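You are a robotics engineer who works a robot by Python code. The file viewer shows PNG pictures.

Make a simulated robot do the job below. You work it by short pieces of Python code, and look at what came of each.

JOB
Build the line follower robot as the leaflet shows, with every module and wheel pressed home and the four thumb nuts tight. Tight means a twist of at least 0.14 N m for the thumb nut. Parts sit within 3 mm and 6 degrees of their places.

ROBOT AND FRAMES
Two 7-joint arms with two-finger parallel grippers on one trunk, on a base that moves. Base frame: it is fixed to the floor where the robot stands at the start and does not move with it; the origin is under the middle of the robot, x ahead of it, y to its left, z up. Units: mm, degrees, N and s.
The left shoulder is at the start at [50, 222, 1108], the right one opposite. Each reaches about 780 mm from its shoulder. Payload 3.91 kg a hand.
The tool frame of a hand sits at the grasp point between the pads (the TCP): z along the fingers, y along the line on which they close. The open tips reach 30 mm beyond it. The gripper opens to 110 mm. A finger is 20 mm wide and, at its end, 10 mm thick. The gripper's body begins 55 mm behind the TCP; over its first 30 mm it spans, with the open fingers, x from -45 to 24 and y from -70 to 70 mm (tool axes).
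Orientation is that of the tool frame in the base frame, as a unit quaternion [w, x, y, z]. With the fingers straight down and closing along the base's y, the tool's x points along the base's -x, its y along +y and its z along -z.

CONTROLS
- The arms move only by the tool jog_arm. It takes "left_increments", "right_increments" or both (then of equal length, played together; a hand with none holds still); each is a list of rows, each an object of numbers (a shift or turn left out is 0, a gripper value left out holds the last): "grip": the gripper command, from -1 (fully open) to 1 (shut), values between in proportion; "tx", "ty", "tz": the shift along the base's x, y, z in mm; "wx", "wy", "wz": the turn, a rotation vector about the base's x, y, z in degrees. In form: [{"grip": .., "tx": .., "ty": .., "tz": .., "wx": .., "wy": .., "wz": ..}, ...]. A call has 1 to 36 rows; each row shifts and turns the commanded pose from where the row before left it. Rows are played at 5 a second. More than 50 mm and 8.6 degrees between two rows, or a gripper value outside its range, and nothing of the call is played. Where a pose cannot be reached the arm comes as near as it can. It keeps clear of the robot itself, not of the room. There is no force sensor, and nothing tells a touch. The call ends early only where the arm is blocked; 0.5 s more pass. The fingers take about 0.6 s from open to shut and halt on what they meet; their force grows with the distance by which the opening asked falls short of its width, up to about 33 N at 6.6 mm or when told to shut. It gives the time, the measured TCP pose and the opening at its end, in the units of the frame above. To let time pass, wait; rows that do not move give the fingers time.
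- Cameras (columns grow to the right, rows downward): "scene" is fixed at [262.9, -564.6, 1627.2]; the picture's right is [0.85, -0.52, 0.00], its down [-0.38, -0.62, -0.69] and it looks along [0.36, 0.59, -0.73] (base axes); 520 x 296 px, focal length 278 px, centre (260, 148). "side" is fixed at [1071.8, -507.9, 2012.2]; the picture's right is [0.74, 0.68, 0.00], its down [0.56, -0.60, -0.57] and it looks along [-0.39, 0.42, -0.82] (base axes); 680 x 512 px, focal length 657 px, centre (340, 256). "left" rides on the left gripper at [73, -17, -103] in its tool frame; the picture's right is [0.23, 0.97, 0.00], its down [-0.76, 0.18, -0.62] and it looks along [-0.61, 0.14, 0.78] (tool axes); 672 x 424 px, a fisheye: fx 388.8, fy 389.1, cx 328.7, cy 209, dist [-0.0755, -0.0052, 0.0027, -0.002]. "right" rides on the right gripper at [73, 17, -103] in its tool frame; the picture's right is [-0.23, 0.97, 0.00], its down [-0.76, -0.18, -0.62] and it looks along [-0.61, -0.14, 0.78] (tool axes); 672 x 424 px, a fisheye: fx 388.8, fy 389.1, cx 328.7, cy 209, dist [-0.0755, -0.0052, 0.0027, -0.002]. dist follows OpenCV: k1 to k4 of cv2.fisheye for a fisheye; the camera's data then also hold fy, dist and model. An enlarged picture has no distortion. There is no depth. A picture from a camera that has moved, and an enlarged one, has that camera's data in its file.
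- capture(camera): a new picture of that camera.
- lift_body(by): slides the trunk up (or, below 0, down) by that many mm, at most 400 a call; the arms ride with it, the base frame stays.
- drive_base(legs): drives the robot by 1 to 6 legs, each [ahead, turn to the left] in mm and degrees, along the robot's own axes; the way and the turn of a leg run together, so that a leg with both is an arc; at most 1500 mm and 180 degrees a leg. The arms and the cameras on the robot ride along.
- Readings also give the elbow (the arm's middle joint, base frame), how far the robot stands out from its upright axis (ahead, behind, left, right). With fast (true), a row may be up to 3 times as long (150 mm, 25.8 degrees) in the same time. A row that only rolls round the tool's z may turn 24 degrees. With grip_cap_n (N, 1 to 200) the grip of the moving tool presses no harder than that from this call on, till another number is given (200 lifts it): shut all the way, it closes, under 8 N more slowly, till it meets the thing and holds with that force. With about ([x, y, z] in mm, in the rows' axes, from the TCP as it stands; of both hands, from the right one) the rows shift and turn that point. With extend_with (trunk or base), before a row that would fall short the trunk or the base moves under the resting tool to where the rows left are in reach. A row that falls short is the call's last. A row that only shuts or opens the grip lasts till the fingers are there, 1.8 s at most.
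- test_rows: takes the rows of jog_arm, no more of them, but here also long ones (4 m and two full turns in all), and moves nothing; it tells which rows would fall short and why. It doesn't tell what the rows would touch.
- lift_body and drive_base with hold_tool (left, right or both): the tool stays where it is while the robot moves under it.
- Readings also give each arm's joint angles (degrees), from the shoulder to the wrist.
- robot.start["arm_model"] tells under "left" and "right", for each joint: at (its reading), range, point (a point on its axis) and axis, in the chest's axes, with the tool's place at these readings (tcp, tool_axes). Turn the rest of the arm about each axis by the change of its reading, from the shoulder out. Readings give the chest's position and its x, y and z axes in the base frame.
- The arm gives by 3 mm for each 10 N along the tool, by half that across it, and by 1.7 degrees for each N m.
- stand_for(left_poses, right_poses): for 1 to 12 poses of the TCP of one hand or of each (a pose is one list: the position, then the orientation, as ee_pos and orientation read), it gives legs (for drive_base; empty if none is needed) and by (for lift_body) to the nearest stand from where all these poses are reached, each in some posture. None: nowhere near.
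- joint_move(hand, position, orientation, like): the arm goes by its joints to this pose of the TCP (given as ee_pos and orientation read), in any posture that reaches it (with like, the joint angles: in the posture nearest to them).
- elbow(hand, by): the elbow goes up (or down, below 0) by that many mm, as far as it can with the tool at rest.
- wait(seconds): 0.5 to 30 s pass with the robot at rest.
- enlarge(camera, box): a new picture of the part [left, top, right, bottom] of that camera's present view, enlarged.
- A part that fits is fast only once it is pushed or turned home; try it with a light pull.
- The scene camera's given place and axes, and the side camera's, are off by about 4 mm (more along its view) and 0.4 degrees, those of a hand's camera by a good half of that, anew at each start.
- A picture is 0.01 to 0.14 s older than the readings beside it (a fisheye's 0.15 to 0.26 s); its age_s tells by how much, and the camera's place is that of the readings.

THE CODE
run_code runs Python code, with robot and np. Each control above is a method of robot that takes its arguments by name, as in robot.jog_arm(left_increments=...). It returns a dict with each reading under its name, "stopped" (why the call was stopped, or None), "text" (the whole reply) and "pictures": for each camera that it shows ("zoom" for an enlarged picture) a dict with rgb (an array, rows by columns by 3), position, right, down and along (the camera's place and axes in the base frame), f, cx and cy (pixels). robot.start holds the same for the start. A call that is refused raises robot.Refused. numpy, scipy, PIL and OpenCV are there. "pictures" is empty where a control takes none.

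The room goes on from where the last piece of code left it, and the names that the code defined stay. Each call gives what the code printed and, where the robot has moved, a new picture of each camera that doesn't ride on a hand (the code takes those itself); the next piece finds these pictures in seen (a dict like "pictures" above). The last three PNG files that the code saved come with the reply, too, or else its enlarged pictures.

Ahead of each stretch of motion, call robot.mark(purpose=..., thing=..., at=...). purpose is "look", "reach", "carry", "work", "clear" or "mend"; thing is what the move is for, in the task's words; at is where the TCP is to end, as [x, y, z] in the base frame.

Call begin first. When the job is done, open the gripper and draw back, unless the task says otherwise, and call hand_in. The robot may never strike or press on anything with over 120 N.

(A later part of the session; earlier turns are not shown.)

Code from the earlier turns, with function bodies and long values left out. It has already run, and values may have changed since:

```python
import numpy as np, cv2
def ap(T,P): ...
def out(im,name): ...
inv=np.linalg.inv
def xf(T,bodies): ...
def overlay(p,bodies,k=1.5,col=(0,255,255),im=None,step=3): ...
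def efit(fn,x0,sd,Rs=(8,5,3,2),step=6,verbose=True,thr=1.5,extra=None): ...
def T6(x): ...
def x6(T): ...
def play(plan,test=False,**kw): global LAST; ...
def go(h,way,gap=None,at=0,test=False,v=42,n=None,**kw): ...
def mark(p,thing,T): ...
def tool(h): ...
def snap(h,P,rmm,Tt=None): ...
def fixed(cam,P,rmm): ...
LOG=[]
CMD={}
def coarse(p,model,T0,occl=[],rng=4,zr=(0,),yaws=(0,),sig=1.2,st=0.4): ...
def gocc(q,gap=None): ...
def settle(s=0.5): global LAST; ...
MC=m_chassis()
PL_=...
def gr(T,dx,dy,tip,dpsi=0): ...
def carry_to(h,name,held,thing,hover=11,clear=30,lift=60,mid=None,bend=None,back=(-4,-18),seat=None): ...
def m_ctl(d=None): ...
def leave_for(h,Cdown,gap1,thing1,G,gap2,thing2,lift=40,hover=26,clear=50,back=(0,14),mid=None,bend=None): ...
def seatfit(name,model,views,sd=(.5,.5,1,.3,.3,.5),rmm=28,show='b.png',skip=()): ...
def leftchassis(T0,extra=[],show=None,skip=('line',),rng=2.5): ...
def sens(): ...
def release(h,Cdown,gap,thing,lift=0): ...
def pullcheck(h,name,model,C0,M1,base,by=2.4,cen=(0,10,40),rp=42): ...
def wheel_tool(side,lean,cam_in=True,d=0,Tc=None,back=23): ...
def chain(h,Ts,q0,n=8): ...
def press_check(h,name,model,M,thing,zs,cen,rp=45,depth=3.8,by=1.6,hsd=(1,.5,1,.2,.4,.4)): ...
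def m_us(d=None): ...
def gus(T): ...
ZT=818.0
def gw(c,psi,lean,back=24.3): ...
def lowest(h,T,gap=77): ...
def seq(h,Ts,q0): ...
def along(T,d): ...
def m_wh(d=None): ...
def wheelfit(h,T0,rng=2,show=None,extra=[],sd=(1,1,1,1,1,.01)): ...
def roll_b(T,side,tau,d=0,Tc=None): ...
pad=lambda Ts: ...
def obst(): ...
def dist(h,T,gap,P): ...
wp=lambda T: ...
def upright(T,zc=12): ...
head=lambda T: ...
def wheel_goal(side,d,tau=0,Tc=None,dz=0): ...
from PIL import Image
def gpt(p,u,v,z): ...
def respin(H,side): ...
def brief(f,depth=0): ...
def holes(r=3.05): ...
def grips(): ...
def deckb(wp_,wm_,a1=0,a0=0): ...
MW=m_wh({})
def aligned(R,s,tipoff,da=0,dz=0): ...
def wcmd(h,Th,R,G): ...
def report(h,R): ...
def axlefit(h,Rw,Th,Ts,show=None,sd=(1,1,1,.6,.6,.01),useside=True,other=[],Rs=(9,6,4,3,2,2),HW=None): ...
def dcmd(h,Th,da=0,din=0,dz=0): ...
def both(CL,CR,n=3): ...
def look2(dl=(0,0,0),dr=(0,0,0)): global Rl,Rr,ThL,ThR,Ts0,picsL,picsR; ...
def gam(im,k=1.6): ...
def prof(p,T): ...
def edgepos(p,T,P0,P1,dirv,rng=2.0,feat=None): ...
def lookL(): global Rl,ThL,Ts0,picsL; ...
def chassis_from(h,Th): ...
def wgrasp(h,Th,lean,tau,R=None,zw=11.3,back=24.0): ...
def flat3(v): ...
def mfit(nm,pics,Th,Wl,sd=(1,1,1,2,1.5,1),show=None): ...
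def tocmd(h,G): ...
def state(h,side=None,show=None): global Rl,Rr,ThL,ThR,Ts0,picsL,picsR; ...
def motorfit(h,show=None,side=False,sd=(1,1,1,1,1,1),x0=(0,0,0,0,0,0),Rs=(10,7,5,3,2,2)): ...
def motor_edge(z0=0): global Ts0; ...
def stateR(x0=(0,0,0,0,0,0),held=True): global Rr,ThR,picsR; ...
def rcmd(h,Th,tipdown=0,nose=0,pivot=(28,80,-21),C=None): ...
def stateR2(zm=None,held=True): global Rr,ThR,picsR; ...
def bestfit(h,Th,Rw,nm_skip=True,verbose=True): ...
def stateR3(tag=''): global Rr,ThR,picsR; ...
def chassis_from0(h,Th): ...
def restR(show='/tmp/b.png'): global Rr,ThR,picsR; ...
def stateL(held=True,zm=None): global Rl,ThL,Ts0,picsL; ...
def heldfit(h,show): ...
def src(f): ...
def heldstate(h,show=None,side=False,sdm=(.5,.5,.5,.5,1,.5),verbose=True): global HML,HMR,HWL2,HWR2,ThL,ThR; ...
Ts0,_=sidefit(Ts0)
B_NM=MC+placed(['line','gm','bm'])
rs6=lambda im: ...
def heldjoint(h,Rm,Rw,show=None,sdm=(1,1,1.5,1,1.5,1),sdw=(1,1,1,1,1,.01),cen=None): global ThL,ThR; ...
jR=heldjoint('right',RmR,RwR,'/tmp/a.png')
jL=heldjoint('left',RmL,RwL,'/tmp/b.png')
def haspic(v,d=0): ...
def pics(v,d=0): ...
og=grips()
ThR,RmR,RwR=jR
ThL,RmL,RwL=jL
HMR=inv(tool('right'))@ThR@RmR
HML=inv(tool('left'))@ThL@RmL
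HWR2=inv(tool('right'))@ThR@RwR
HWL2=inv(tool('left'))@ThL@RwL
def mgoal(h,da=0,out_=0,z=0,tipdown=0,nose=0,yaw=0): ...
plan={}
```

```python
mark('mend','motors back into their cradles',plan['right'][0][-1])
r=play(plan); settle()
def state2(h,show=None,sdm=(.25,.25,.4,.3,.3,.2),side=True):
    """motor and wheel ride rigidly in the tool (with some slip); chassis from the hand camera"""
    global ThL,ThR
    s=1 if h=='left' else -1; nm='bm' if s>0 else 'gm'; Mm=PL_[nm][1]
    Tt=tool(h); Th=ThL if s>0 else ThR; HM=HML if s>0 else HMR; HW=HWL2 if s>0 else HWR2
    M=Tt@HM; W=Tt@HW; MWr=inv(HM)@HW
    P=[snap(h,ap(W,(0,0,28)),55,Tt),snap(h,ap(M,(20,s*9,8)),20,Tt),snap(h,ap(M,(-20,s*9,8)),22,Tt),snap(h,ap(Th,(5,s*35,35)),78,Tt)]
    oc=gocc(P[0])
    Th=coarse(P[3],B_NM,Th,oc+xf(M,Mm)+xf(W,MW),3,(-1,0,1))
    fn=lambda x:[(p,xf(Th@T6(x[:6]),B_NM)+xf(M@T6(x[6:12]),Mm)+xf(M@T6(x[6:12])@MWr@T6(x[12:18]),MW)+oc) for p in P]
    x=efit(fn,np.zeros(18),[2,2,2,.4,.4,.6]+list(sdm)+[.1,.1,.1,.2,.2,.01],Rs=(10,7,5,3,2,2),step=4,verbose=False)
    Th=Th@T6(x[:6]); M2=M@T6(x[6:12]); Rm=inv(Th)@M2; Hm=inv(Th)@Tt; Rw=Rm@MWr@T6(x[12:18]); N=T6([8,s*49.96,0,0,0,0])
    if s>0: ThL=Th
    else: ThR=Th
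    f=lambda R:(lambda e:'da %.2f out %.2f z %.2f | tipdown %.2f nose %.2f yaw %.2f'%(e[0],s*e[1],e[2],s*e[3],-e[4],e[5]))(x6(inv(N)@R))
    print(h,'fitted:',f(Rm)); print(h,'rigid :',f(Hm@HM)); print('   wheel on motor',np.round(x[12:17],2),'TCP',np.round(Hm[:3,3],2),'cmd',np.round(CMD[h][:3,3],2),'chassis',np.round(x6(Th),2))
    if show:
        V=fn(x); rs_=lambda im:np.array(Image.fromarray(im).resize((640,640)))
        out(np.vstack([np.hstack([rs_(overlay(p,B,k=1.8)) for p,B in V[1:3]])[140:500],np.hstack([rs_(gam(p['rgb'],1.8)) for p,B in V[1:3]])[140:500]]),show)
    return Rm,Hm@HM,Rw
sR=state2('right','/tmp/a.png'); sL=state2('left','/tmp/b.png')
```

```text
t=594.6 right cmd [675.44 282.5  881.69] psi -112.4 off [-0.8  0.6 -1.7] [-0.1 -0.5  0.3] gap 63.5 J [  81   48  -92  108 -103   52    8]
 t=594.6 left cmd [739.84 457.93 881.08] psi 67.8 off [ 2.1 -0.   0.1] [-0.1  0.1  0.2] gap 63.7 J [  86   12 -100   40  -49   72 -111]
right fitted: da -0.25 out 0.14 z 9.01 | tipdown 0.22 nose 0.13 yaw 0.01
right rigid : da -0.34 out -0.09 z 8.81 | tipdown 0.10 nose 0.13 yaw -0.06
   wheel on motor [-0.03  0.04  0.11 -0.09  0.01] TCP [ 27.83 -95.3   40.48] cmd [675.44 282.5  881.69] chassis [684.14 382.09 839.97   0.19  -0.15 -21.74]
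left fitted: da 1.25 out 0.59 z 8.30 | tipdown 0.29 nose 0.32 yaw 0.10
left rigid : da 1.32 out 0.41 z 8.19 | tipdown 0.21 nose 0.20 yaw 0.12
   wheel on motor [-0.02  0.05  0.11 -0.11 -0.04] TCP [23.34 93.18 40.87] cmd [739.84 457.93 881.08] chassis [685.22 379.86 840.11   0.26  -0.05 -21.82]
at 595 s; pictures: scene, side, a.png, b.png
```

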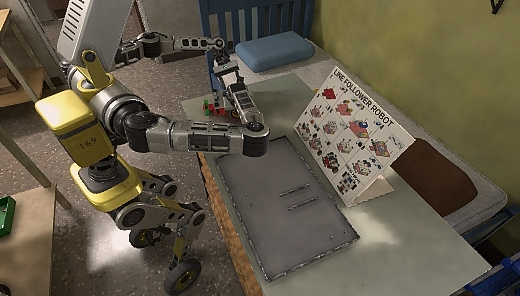

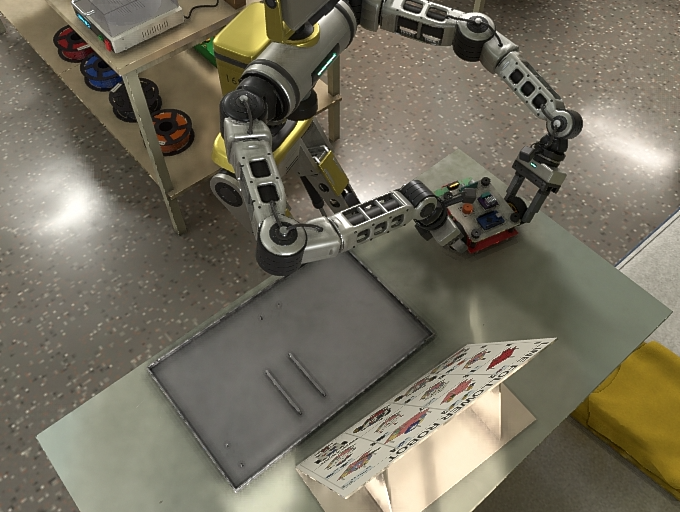

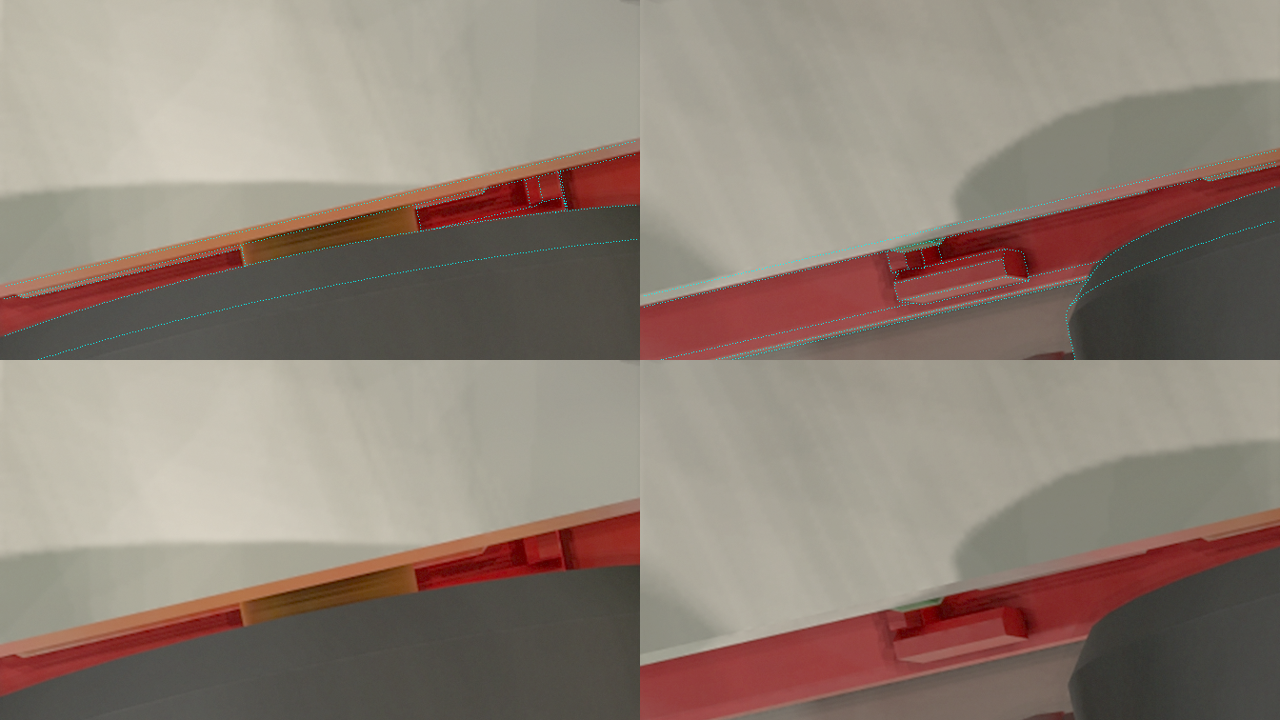

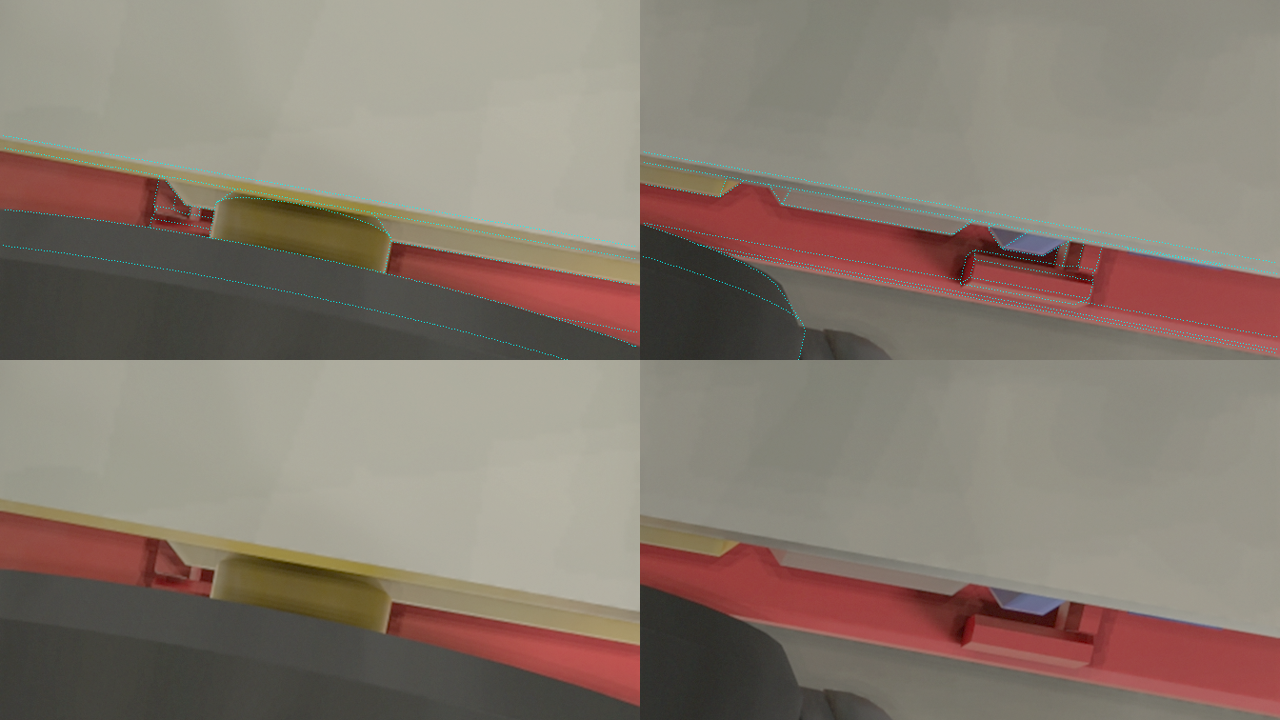

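```python
CR=wcmd('right',ThR,sR[0],mgoal('right',out_=0.1,z=2.0,tipdown=.25,nose=.2))
CL=wcmd('left',ThL,sL[0],mgoal('left',out_=0.1,z=7.5,tipdown=.25,nose=.2))
mark('mend','right motor into its cradle',CR)
both(CL,CR,n=4)
sR=state2('right','/tmp/a.png'); zz_=motor_edge()
```

```text
t=596.2 left cmd [738.64 457.89 880.22] psi 67.7 off [1.4 1.3 0.8] [-0.1 -0.   0.5] gap 63.7 J [  86   12 -100   41  -49   72 -111]
 t=596.2 right cmd [675.67 282.5  874.73] psi -112.4 off [-0.9  1.1 -1. ] [-0.1 -0.3  0.3] gap 63.5 J [  81   48  -93  108 -103   51    8]
right fitted: da -0.34 out -0.47 z 1.89 | tipdown 0.27 nose 0.01 yaw 0.09
right rigid : da -0.37 out -0.66 z 1.83 | tipdown 0.15 nose 0.10 yaw 0.04
   wheel on motor [-0.03  0.03  0.11 -0.1   0.02] TCP [ 27.9  -94.67  33.53] cmd [675.67 282.5  874.73] chassis [684.97 382.09 840.26   0.16  -0.18 -21.88]
  fit [(2583, 2797, 0.38)] sd [0.13 0.13 0.19 0.08 0.05 0.05]
side [686.37 381.97 840.41   0.09  -0.45 -21.92]
{'motor bottom': 2.82, 'plate rear low': 1.04, 'plate rear low2': 0.99, 'deck rear low': 0.44}
at 597 s; pictures: scene, side, a.png
```

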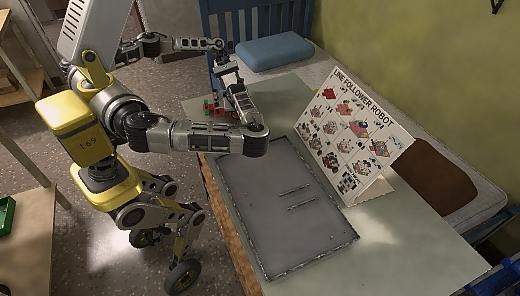

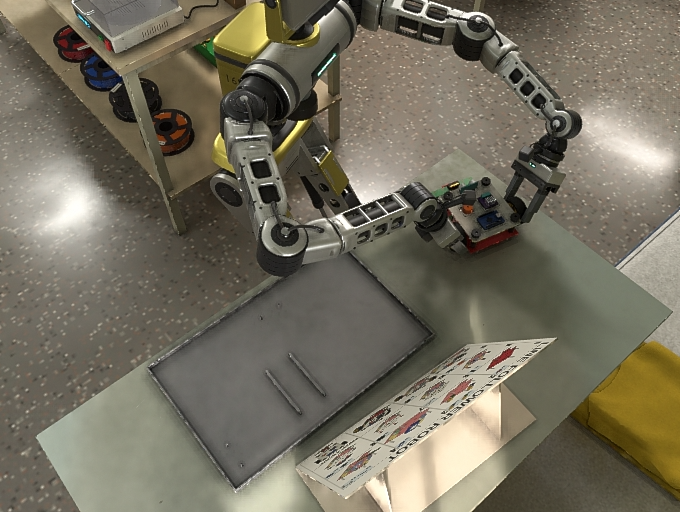

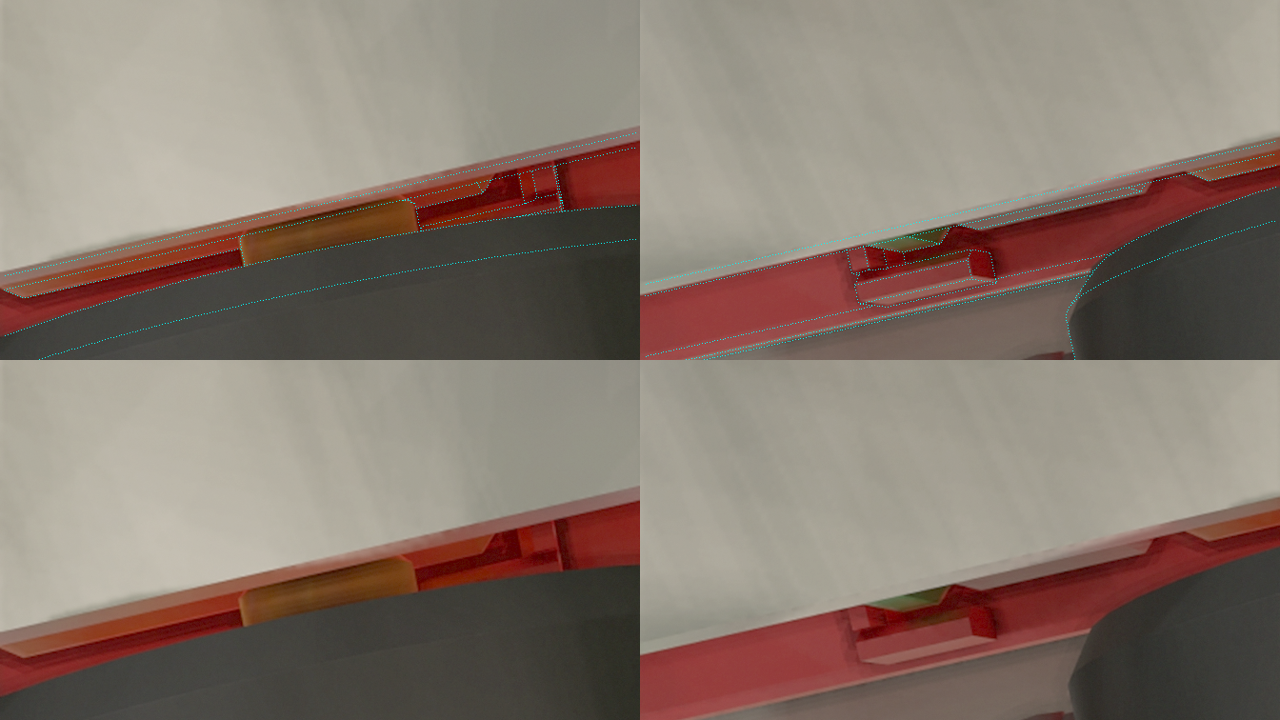

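```python
CR=dcmd('right',ThR,da=0.3,din=-0.25,dz=-2.4)
mark('work','press the right motor home',CR)
go('right',[CR],n=2); settle()
sR=state2('right','/tmp/a.png'); zz_=motor_edge()
```

```text
t=597.3 right cmd [675.85 282.15 872.33] psi -112.4 off [-0.1  0.   0.3] [ 0.  -0.4  0.3] gap 63.5 J [  80   48  -93  108 -103   51    8]
right fitted: da 0.17 out -0.49 z 0.71 | tipdown 0.01 nose -0.07 yaw 0.08
right rigid : da 0.17 out -0.66 z 0.70 | tipdown -0.09 nose 0.08 yaw 0.04
   wheel on motor [-0.02  0.03  0.14 -0.14  0.03] TCP [ 28.45 -94.8   32.21] cmd [675.85 282.15 872.33] chassis [685.07 381.4  840.06   0.13  -0.11 -21.82]
  fit [(2613, 2828, 0.39)] sd [0.13 0.13 0.19 0.08 0.05 0.05]
side [686.38 381.98 840.42   0.09  -0.43 -21.9 ]
{'motor bottom': 0.46, 'plate rear low': 1.02, 'plate rear low2': 0.96, 'deck rear low': 0.42}
at 598 s; pictures: scene, side, a.png
```

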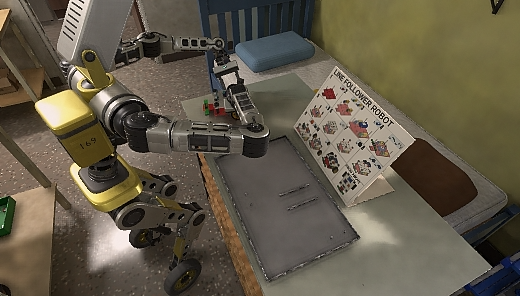

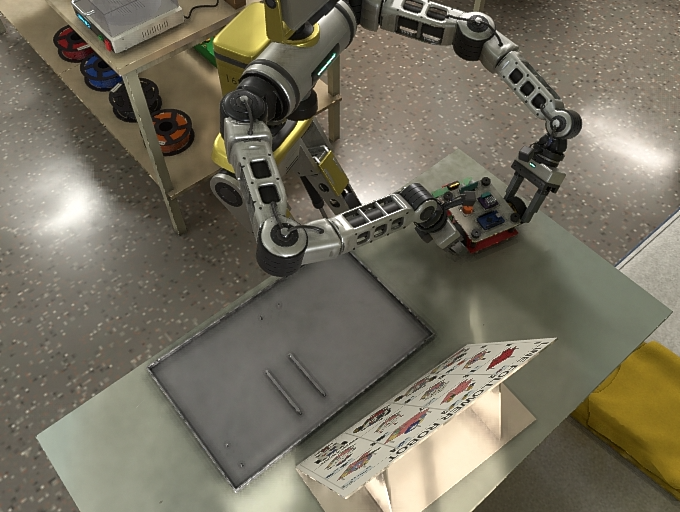

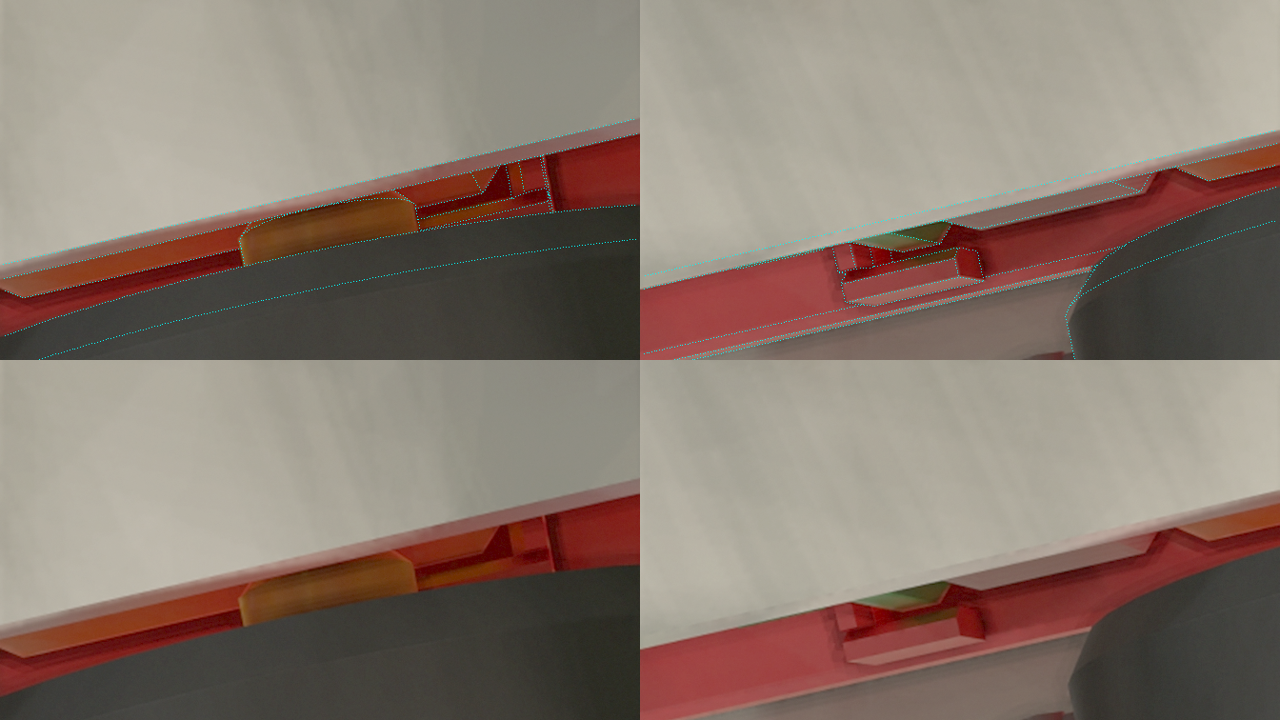

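```python
CR=dcmd('right',ThR,da=-0.1,din=-0.1,dz=-2.0); CR=rcmd('right',ThR,tipdown=0.5,nose=0.2,pivot=(8,50,0),C=CR)
go('right',[CR],n=2); settle()
sR=state2('right','/tmp/a.png'); zz_=motor_edge()
```

```text
t=598.5 right cmd [675.72 282.4  870.79] psi -112.4 off [-0.2  0.   1.7] [ 0.3 -0.7  0.3] gap 63.5 J [  80   48  -93  108 -104   51    8]
right fitted: da 0.11 out -0.49 z 0.46 | tipdown 0.18 nose 0.26 yaw 0.10
right rigid : da 0.11 out -0.67 z 0.43 | tipdown 0.07 nose 0.39 yaw 0.06
   wheel on motor [-0.03  0.03  0.12 -0.12  0.03] TCP [ 28.24 -94.7   32.17] cmd [675.72 282.4  870.79] chassis [684.32 381.12 840.3    0.15  -0.1  -21.84]
  fit [(2616, 2832, 0.38)] sd [0.13 0.13 0.19 0.08 0.05 0.05]
side [686.4  381.98 840.43   0.1   -0.45 -21.91]
{'motor bottom': 0.52, 'plate rear low': 1.02, 'plate rear low2': 0.96, 'deck rear low': 0.42}
at 599 s; pictures: scene, side, a.png
```

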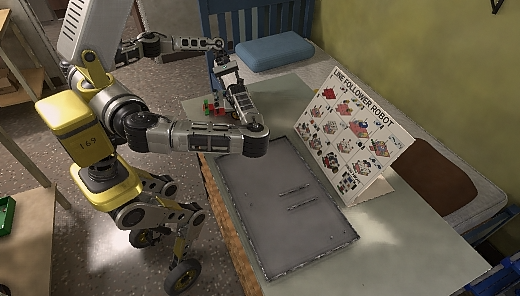

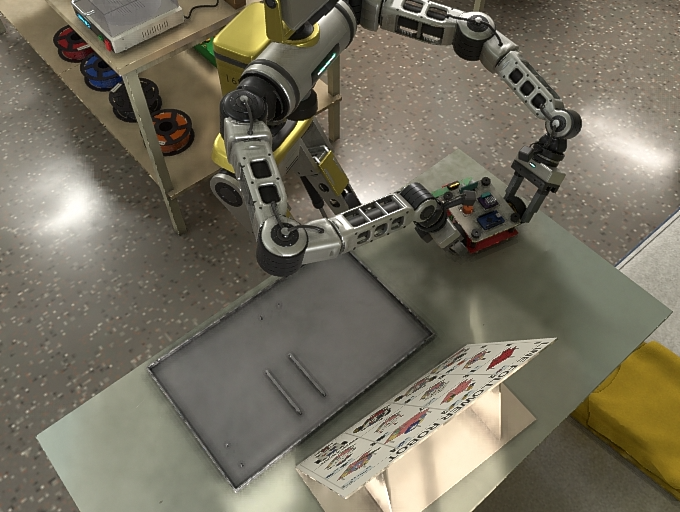

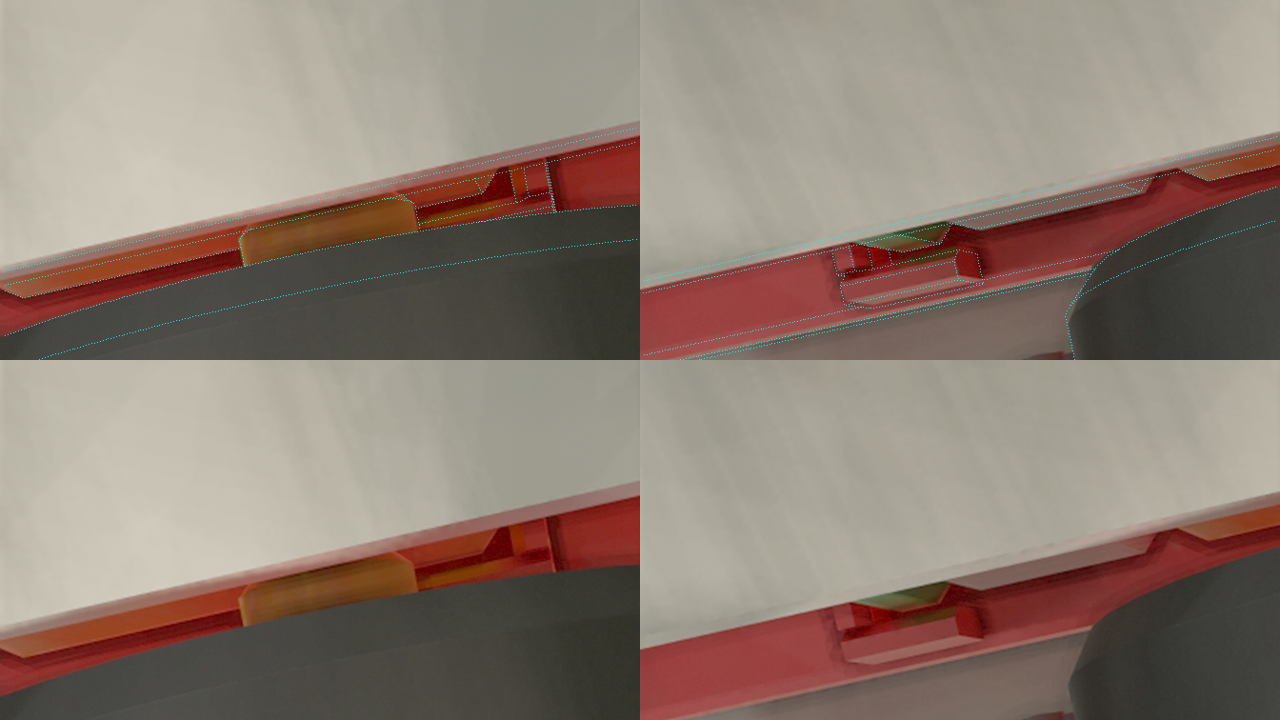

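```python
def verts(B): return [b for b in B if isinstance(b,np.ndarray)]
for b in verts(MC):
    if b[:,2].min()<-5: print('chassis part',np.round(b.min(0),2),np.round(b.max(0),2))
for b in verts(MW): print('wheel',np.round(b.min(0),2),np.round(b.max(0),2))
for b in verts(PL_['gm'][1]): print('motor',np.round(b.min(0),2),np.round(b.max(0),2))
for b in verts(MC):
    if b[:,2].max()<6 and b[:,2].min()>-1 and b[:,1].max()<-30: print('rib',np.round(b.min(0),2),np.round(b.max(0),2))
Rw=sR[2]; V=np.vstack(verts(xf(Rw,MW))); i=V[:,2].argmin(); print('lowest tyre point',np.round(V[i],2)); report('right',Rw)
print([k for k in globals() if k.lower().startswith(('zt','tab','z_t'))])
```

```text
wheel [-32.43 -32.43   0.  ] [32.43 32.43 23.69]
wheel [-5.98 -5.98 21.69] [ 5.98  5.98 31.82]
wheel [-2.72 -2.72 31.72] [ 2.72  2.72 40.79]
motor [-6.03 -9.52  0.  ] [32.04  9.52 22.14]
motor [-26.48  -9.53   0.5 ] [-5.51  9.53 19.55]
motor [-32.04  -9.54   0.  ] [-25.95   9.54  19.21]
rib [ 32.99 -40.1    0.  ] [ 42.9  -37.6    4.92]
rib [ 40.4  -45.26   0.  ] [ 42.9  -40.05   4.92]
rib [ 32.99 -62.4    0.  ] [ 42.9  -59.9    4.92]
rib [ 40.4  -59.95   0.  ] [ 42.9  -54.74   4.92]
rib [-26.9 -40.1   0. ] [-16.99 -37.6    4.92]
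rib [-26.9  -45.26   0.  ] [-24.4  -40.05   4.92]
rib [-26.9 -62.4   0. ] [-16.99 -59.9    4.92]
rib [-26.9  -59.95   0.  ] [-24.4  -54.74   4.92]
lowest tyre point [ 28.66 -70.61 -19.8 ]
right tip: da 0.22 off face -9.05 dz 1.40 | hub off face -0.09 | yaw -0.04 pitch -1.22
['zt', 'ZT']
at 599 s; pictures: none, as the robot has not moved
```

```python
print('ZT',ZT)
ims=[np.array(Image.fromarray(gam(globals()[k]['rgb'],1.4)).resize((640,int(640*globals()[k]['rgb'].shape[0]/globals()[k]['rgb'].shape[1])))) for k in ('za','zb','zl2','zl3','zlw','qR')]
H=max(i.shape[0] for i in ims); ims=[np.pad(i,((0,H-i.shape[0]),(0,0),(0,0))) for i in ims]
out(np.vstack([np.hstack(ims[:3]),np.hstack(ims[3:])]),'/tmp/a.png')
```

```text
ZT 818.0
at 599 s; pictures: a.png
```

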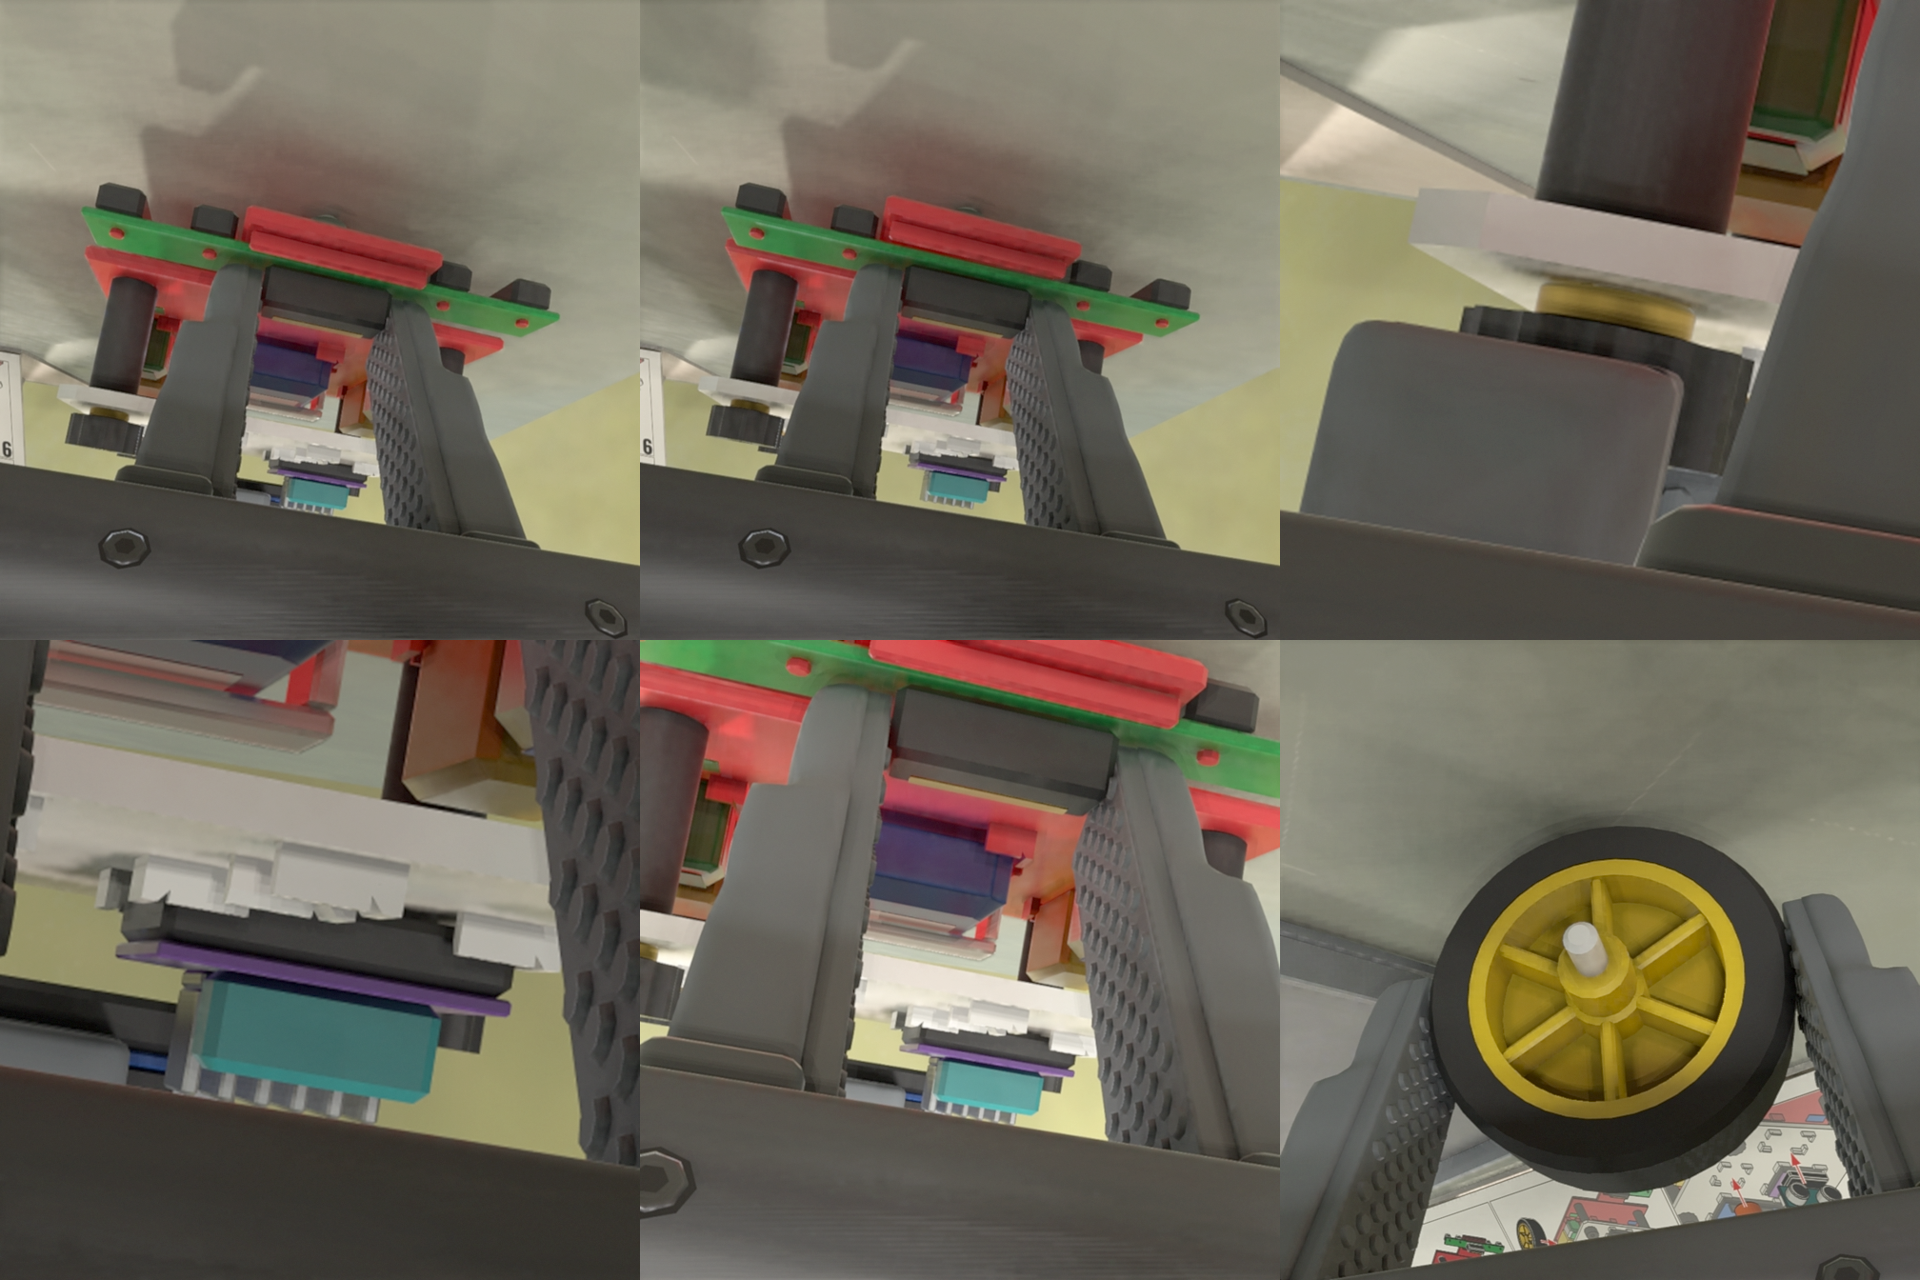

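```python
z=robot.enlarge(camera='scene',box=[290,60,420,205])['pictures']['zoom']
z1_=robot.enlarge(camera='scene',box=[300,65,375,125])['pictures']['zoom']
z2_=robot.enlarge(camera='scene',box=[335,145,410,205])['pictures']['zoom']
ims=[np.array(Image.fromarray(gam(p['rgb'],1.2)).resize((int(700*p['rgb'].shape[1]/p['rgb'].shape[0]),700),Image.LANCZOS)) for p in (z,z1_,z2_)]
out(np.hstack(ims),'/tmp/a.png')
```

```text
at 599 s; pictures: none, as the robot has not moved
```

View /tmp/a.png

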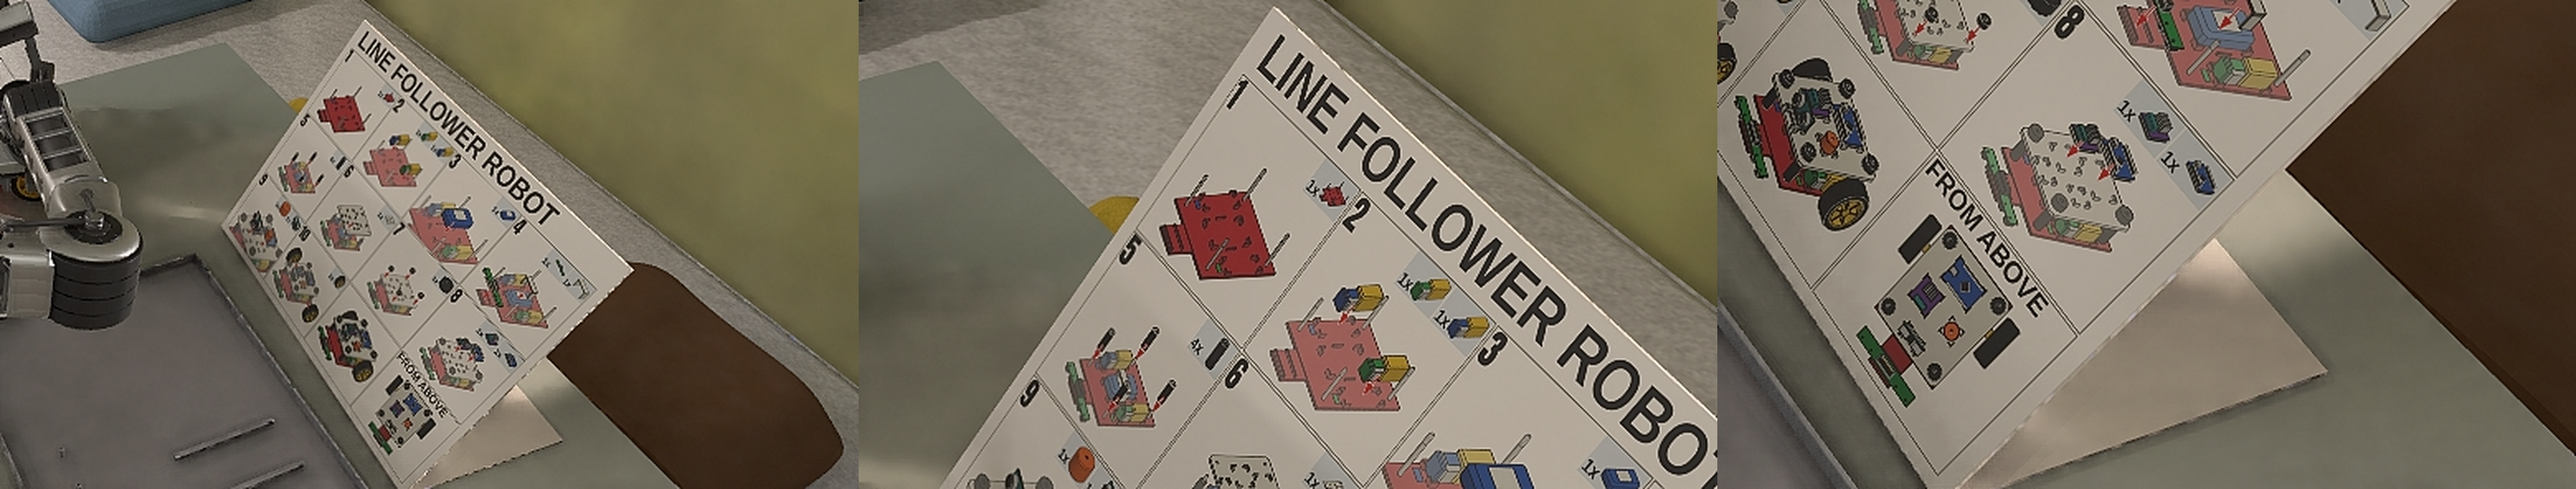

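```python
p=robot.start['pictures']['side']['rgb']
out(np.array(Image.fromarray(p[120:480,130:600]).resize((1410,1080),Image.LANCZOS)),'/tmp/b.png')
print(len(LOG)); 
for l in LOG[:14]: print(str(l)[:260])
```

```text
223
({'left': array([[  -1.  ,   -0.09,    0.  ,  495.  ],
       [  -0.09,    1.  ,    0.  ,  615.  ],
       [   0.  ,    0.  ,   -1.  , 1100.  ],
       [   0.  ,    0.  ,    0.  ,    1.  ]]), 'right': array([[   0.68,    0.73,    0.  ,  515.43],
       [   0.7
({'left': array([[  -1.  ,   -0.09,    0.  ,  495.  ],
       [  -0.09,    1.  ,    0.  ,  615.  ],
       [   0.  ,    0.  ,   -1.  , 1100.  ],
       [   0.  ,    0.  ,    0.  ,    1.  ]]), 'right': array([[   0.69,    0.72,    0.  ,  512.14],
       [   0.7
({'left': array([[  -1.  ,   -0.09,    0.  ,  495.  ],
       [  -0.09,    1.  ,    0.  ,  615.  ],
       [   0.  ,    0.  ,   -1.  , 1100.  ],
       [   0.  ,    0.  ,    0.  ,    1.  ]]), 'right': array([[   0.69,    0.72,    0.  ,  512.14],
       [   0.7
({'left': array([[  -1.  ,   -0.09,    0.  ,  495.  ],
       [  -0.09,    1.  ,    0.  ,  615.  ],
       [   0.  ,    0.  ,   -1.  , 1100.  ],
       [   0.  ,    0.  ,    0.  ,    1.  ]]), 'right': array([[ -0.94,   0.35,   0.  , 671.4 ],
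       [  0.35,   
({'left': array([[  -1.  ,   -0.09,    0.  ,  495.  ],
       [  -0.09,    1.  ,    0.  ,  615.  ],
       [   0.  ,    0.  ,   -1.  , 1100.  ],
       [   0.  ,    0.  ,    0.  ,    1.  ]]), 'right': array([[ -0.94,   0.35,   0.  , 673.36],
       [  0.35,   
({'left': array([[  -1.  ,   -0.09,    0.  ,  495.  ],
       [  -0.09,    1.  ,    0.  ,  615.  ],
       [   0.  ,    0.  ,   -1.  , 1100.  ],
       [   0.  ,    0.  ,    0.  ,    1.  ]]), 'right': array([[ -0.94,   0.35,   0.  , 673.71],
       [  0.35,   
({'left': array([[  -1.  ,   -0.09,    0.  ,  495.  ],
       [  -0.09,    1.  ,    0.  ,  615.  ],
       [   0.  ,    0.  ,   -1.  , 1100.  ],
       [   0.  ,    0.  ,    0.  ,    1.  ]]), 'right': array([[ -0.94,   0.35,   0.  , 673.71],
       [  0.35,   
({'left': array([[  -1.  ,   -0.09,    0.  ,  495.  ],
       [  -0.09,    1.  ,    0.  ,  615.  ],
       [   0.  ,    0.  ,   -1.  , 1100.  ],
       [   0.  ,    0.  ,    0.  ,    1.  ]]), 'right': array([[ -0.94,   0.35,   0.  , 673.71],
       [  0.35,   
({'left': array([[  -1.  ,   -0.09,    0.  ,  495.  ],
       [  -0.09,    1.  ,    0.  ,  615.  ],
       [   0.  ,    0.  ,   -1.  , 1100.  ],
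       [   0.  ,    0.  ,    0.  ,    1.  ]]), 'right': array([[ -0.94,   0.35,   0.  , 673.71],
       [  0.35,   
({'left': array([[  -1.  ,   -0.09,    0.  ,  495.  ],
       [  -0.09,    1.  ,    0.  ,  615.  ],
       [   0.  ,    0.  ,   -1.  , 1100.  ],
       [   0.  ,    0.  ,    0.  ,    1.  ]]), 'right': array([[  -0.82,    0.57,    0.  ,  704.62],
       [   0.5
({'left': array([[  -1.  ,   -0.09,    0.  ,  495.  ],
       [  -0.09,    1.  ,    0.  ,  615.  ],
       [   0.  ,    0.  ,   -1.  , 1100.  ],
       [   0.  ,    0.  ,    0.  ,    1.  ]]), 'right': array([[  -0.82,    0.57,    0.  ,  704.08],
       [   0.5
({'left': array([[  -1.  ,   -0.09,    0.  ,  495.  ],
       [  -0.09,    1.  ,    0.  ,  615.  ],
       [   0.  ,    0.  ,   -1.  , 1100.  ],
       [   0.  ,    0.  ,    0.  ,    1.  ]]), 'right': array([[ -0.94,   0.34,   0.  , 704.54],
       [  0.34,   
({'left': array([[  -1.  ,   -0.09,    0.  ,  495.  ],
       [  -0.09,    1.  ,    0.  ,  615.  ],
       [   0.  ,    0.  ,   -1.  , 1100.  ],
       [   0.  ,    0.  ,    0.  ,    1.  ]]), 'right': array([[ -0.94,   0.34,   0.  , 705.64],
       [  0.34,   
({'left': array([[  -1.  ,   -0.09,    0.  ,  495.  ],
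       [  -0.09,    1.  ,    0.  ,  615.  ],
       [   0.  ,    0.  ,   -1.  , 1100.  ],
       [   0.  ,    0.  ,    0.  ,    1.  ]]), 'right': array([[ -0.94,   0.34,   0.  , 705.64],
       [  0.34,
at 599 s; pictures: b.png
```

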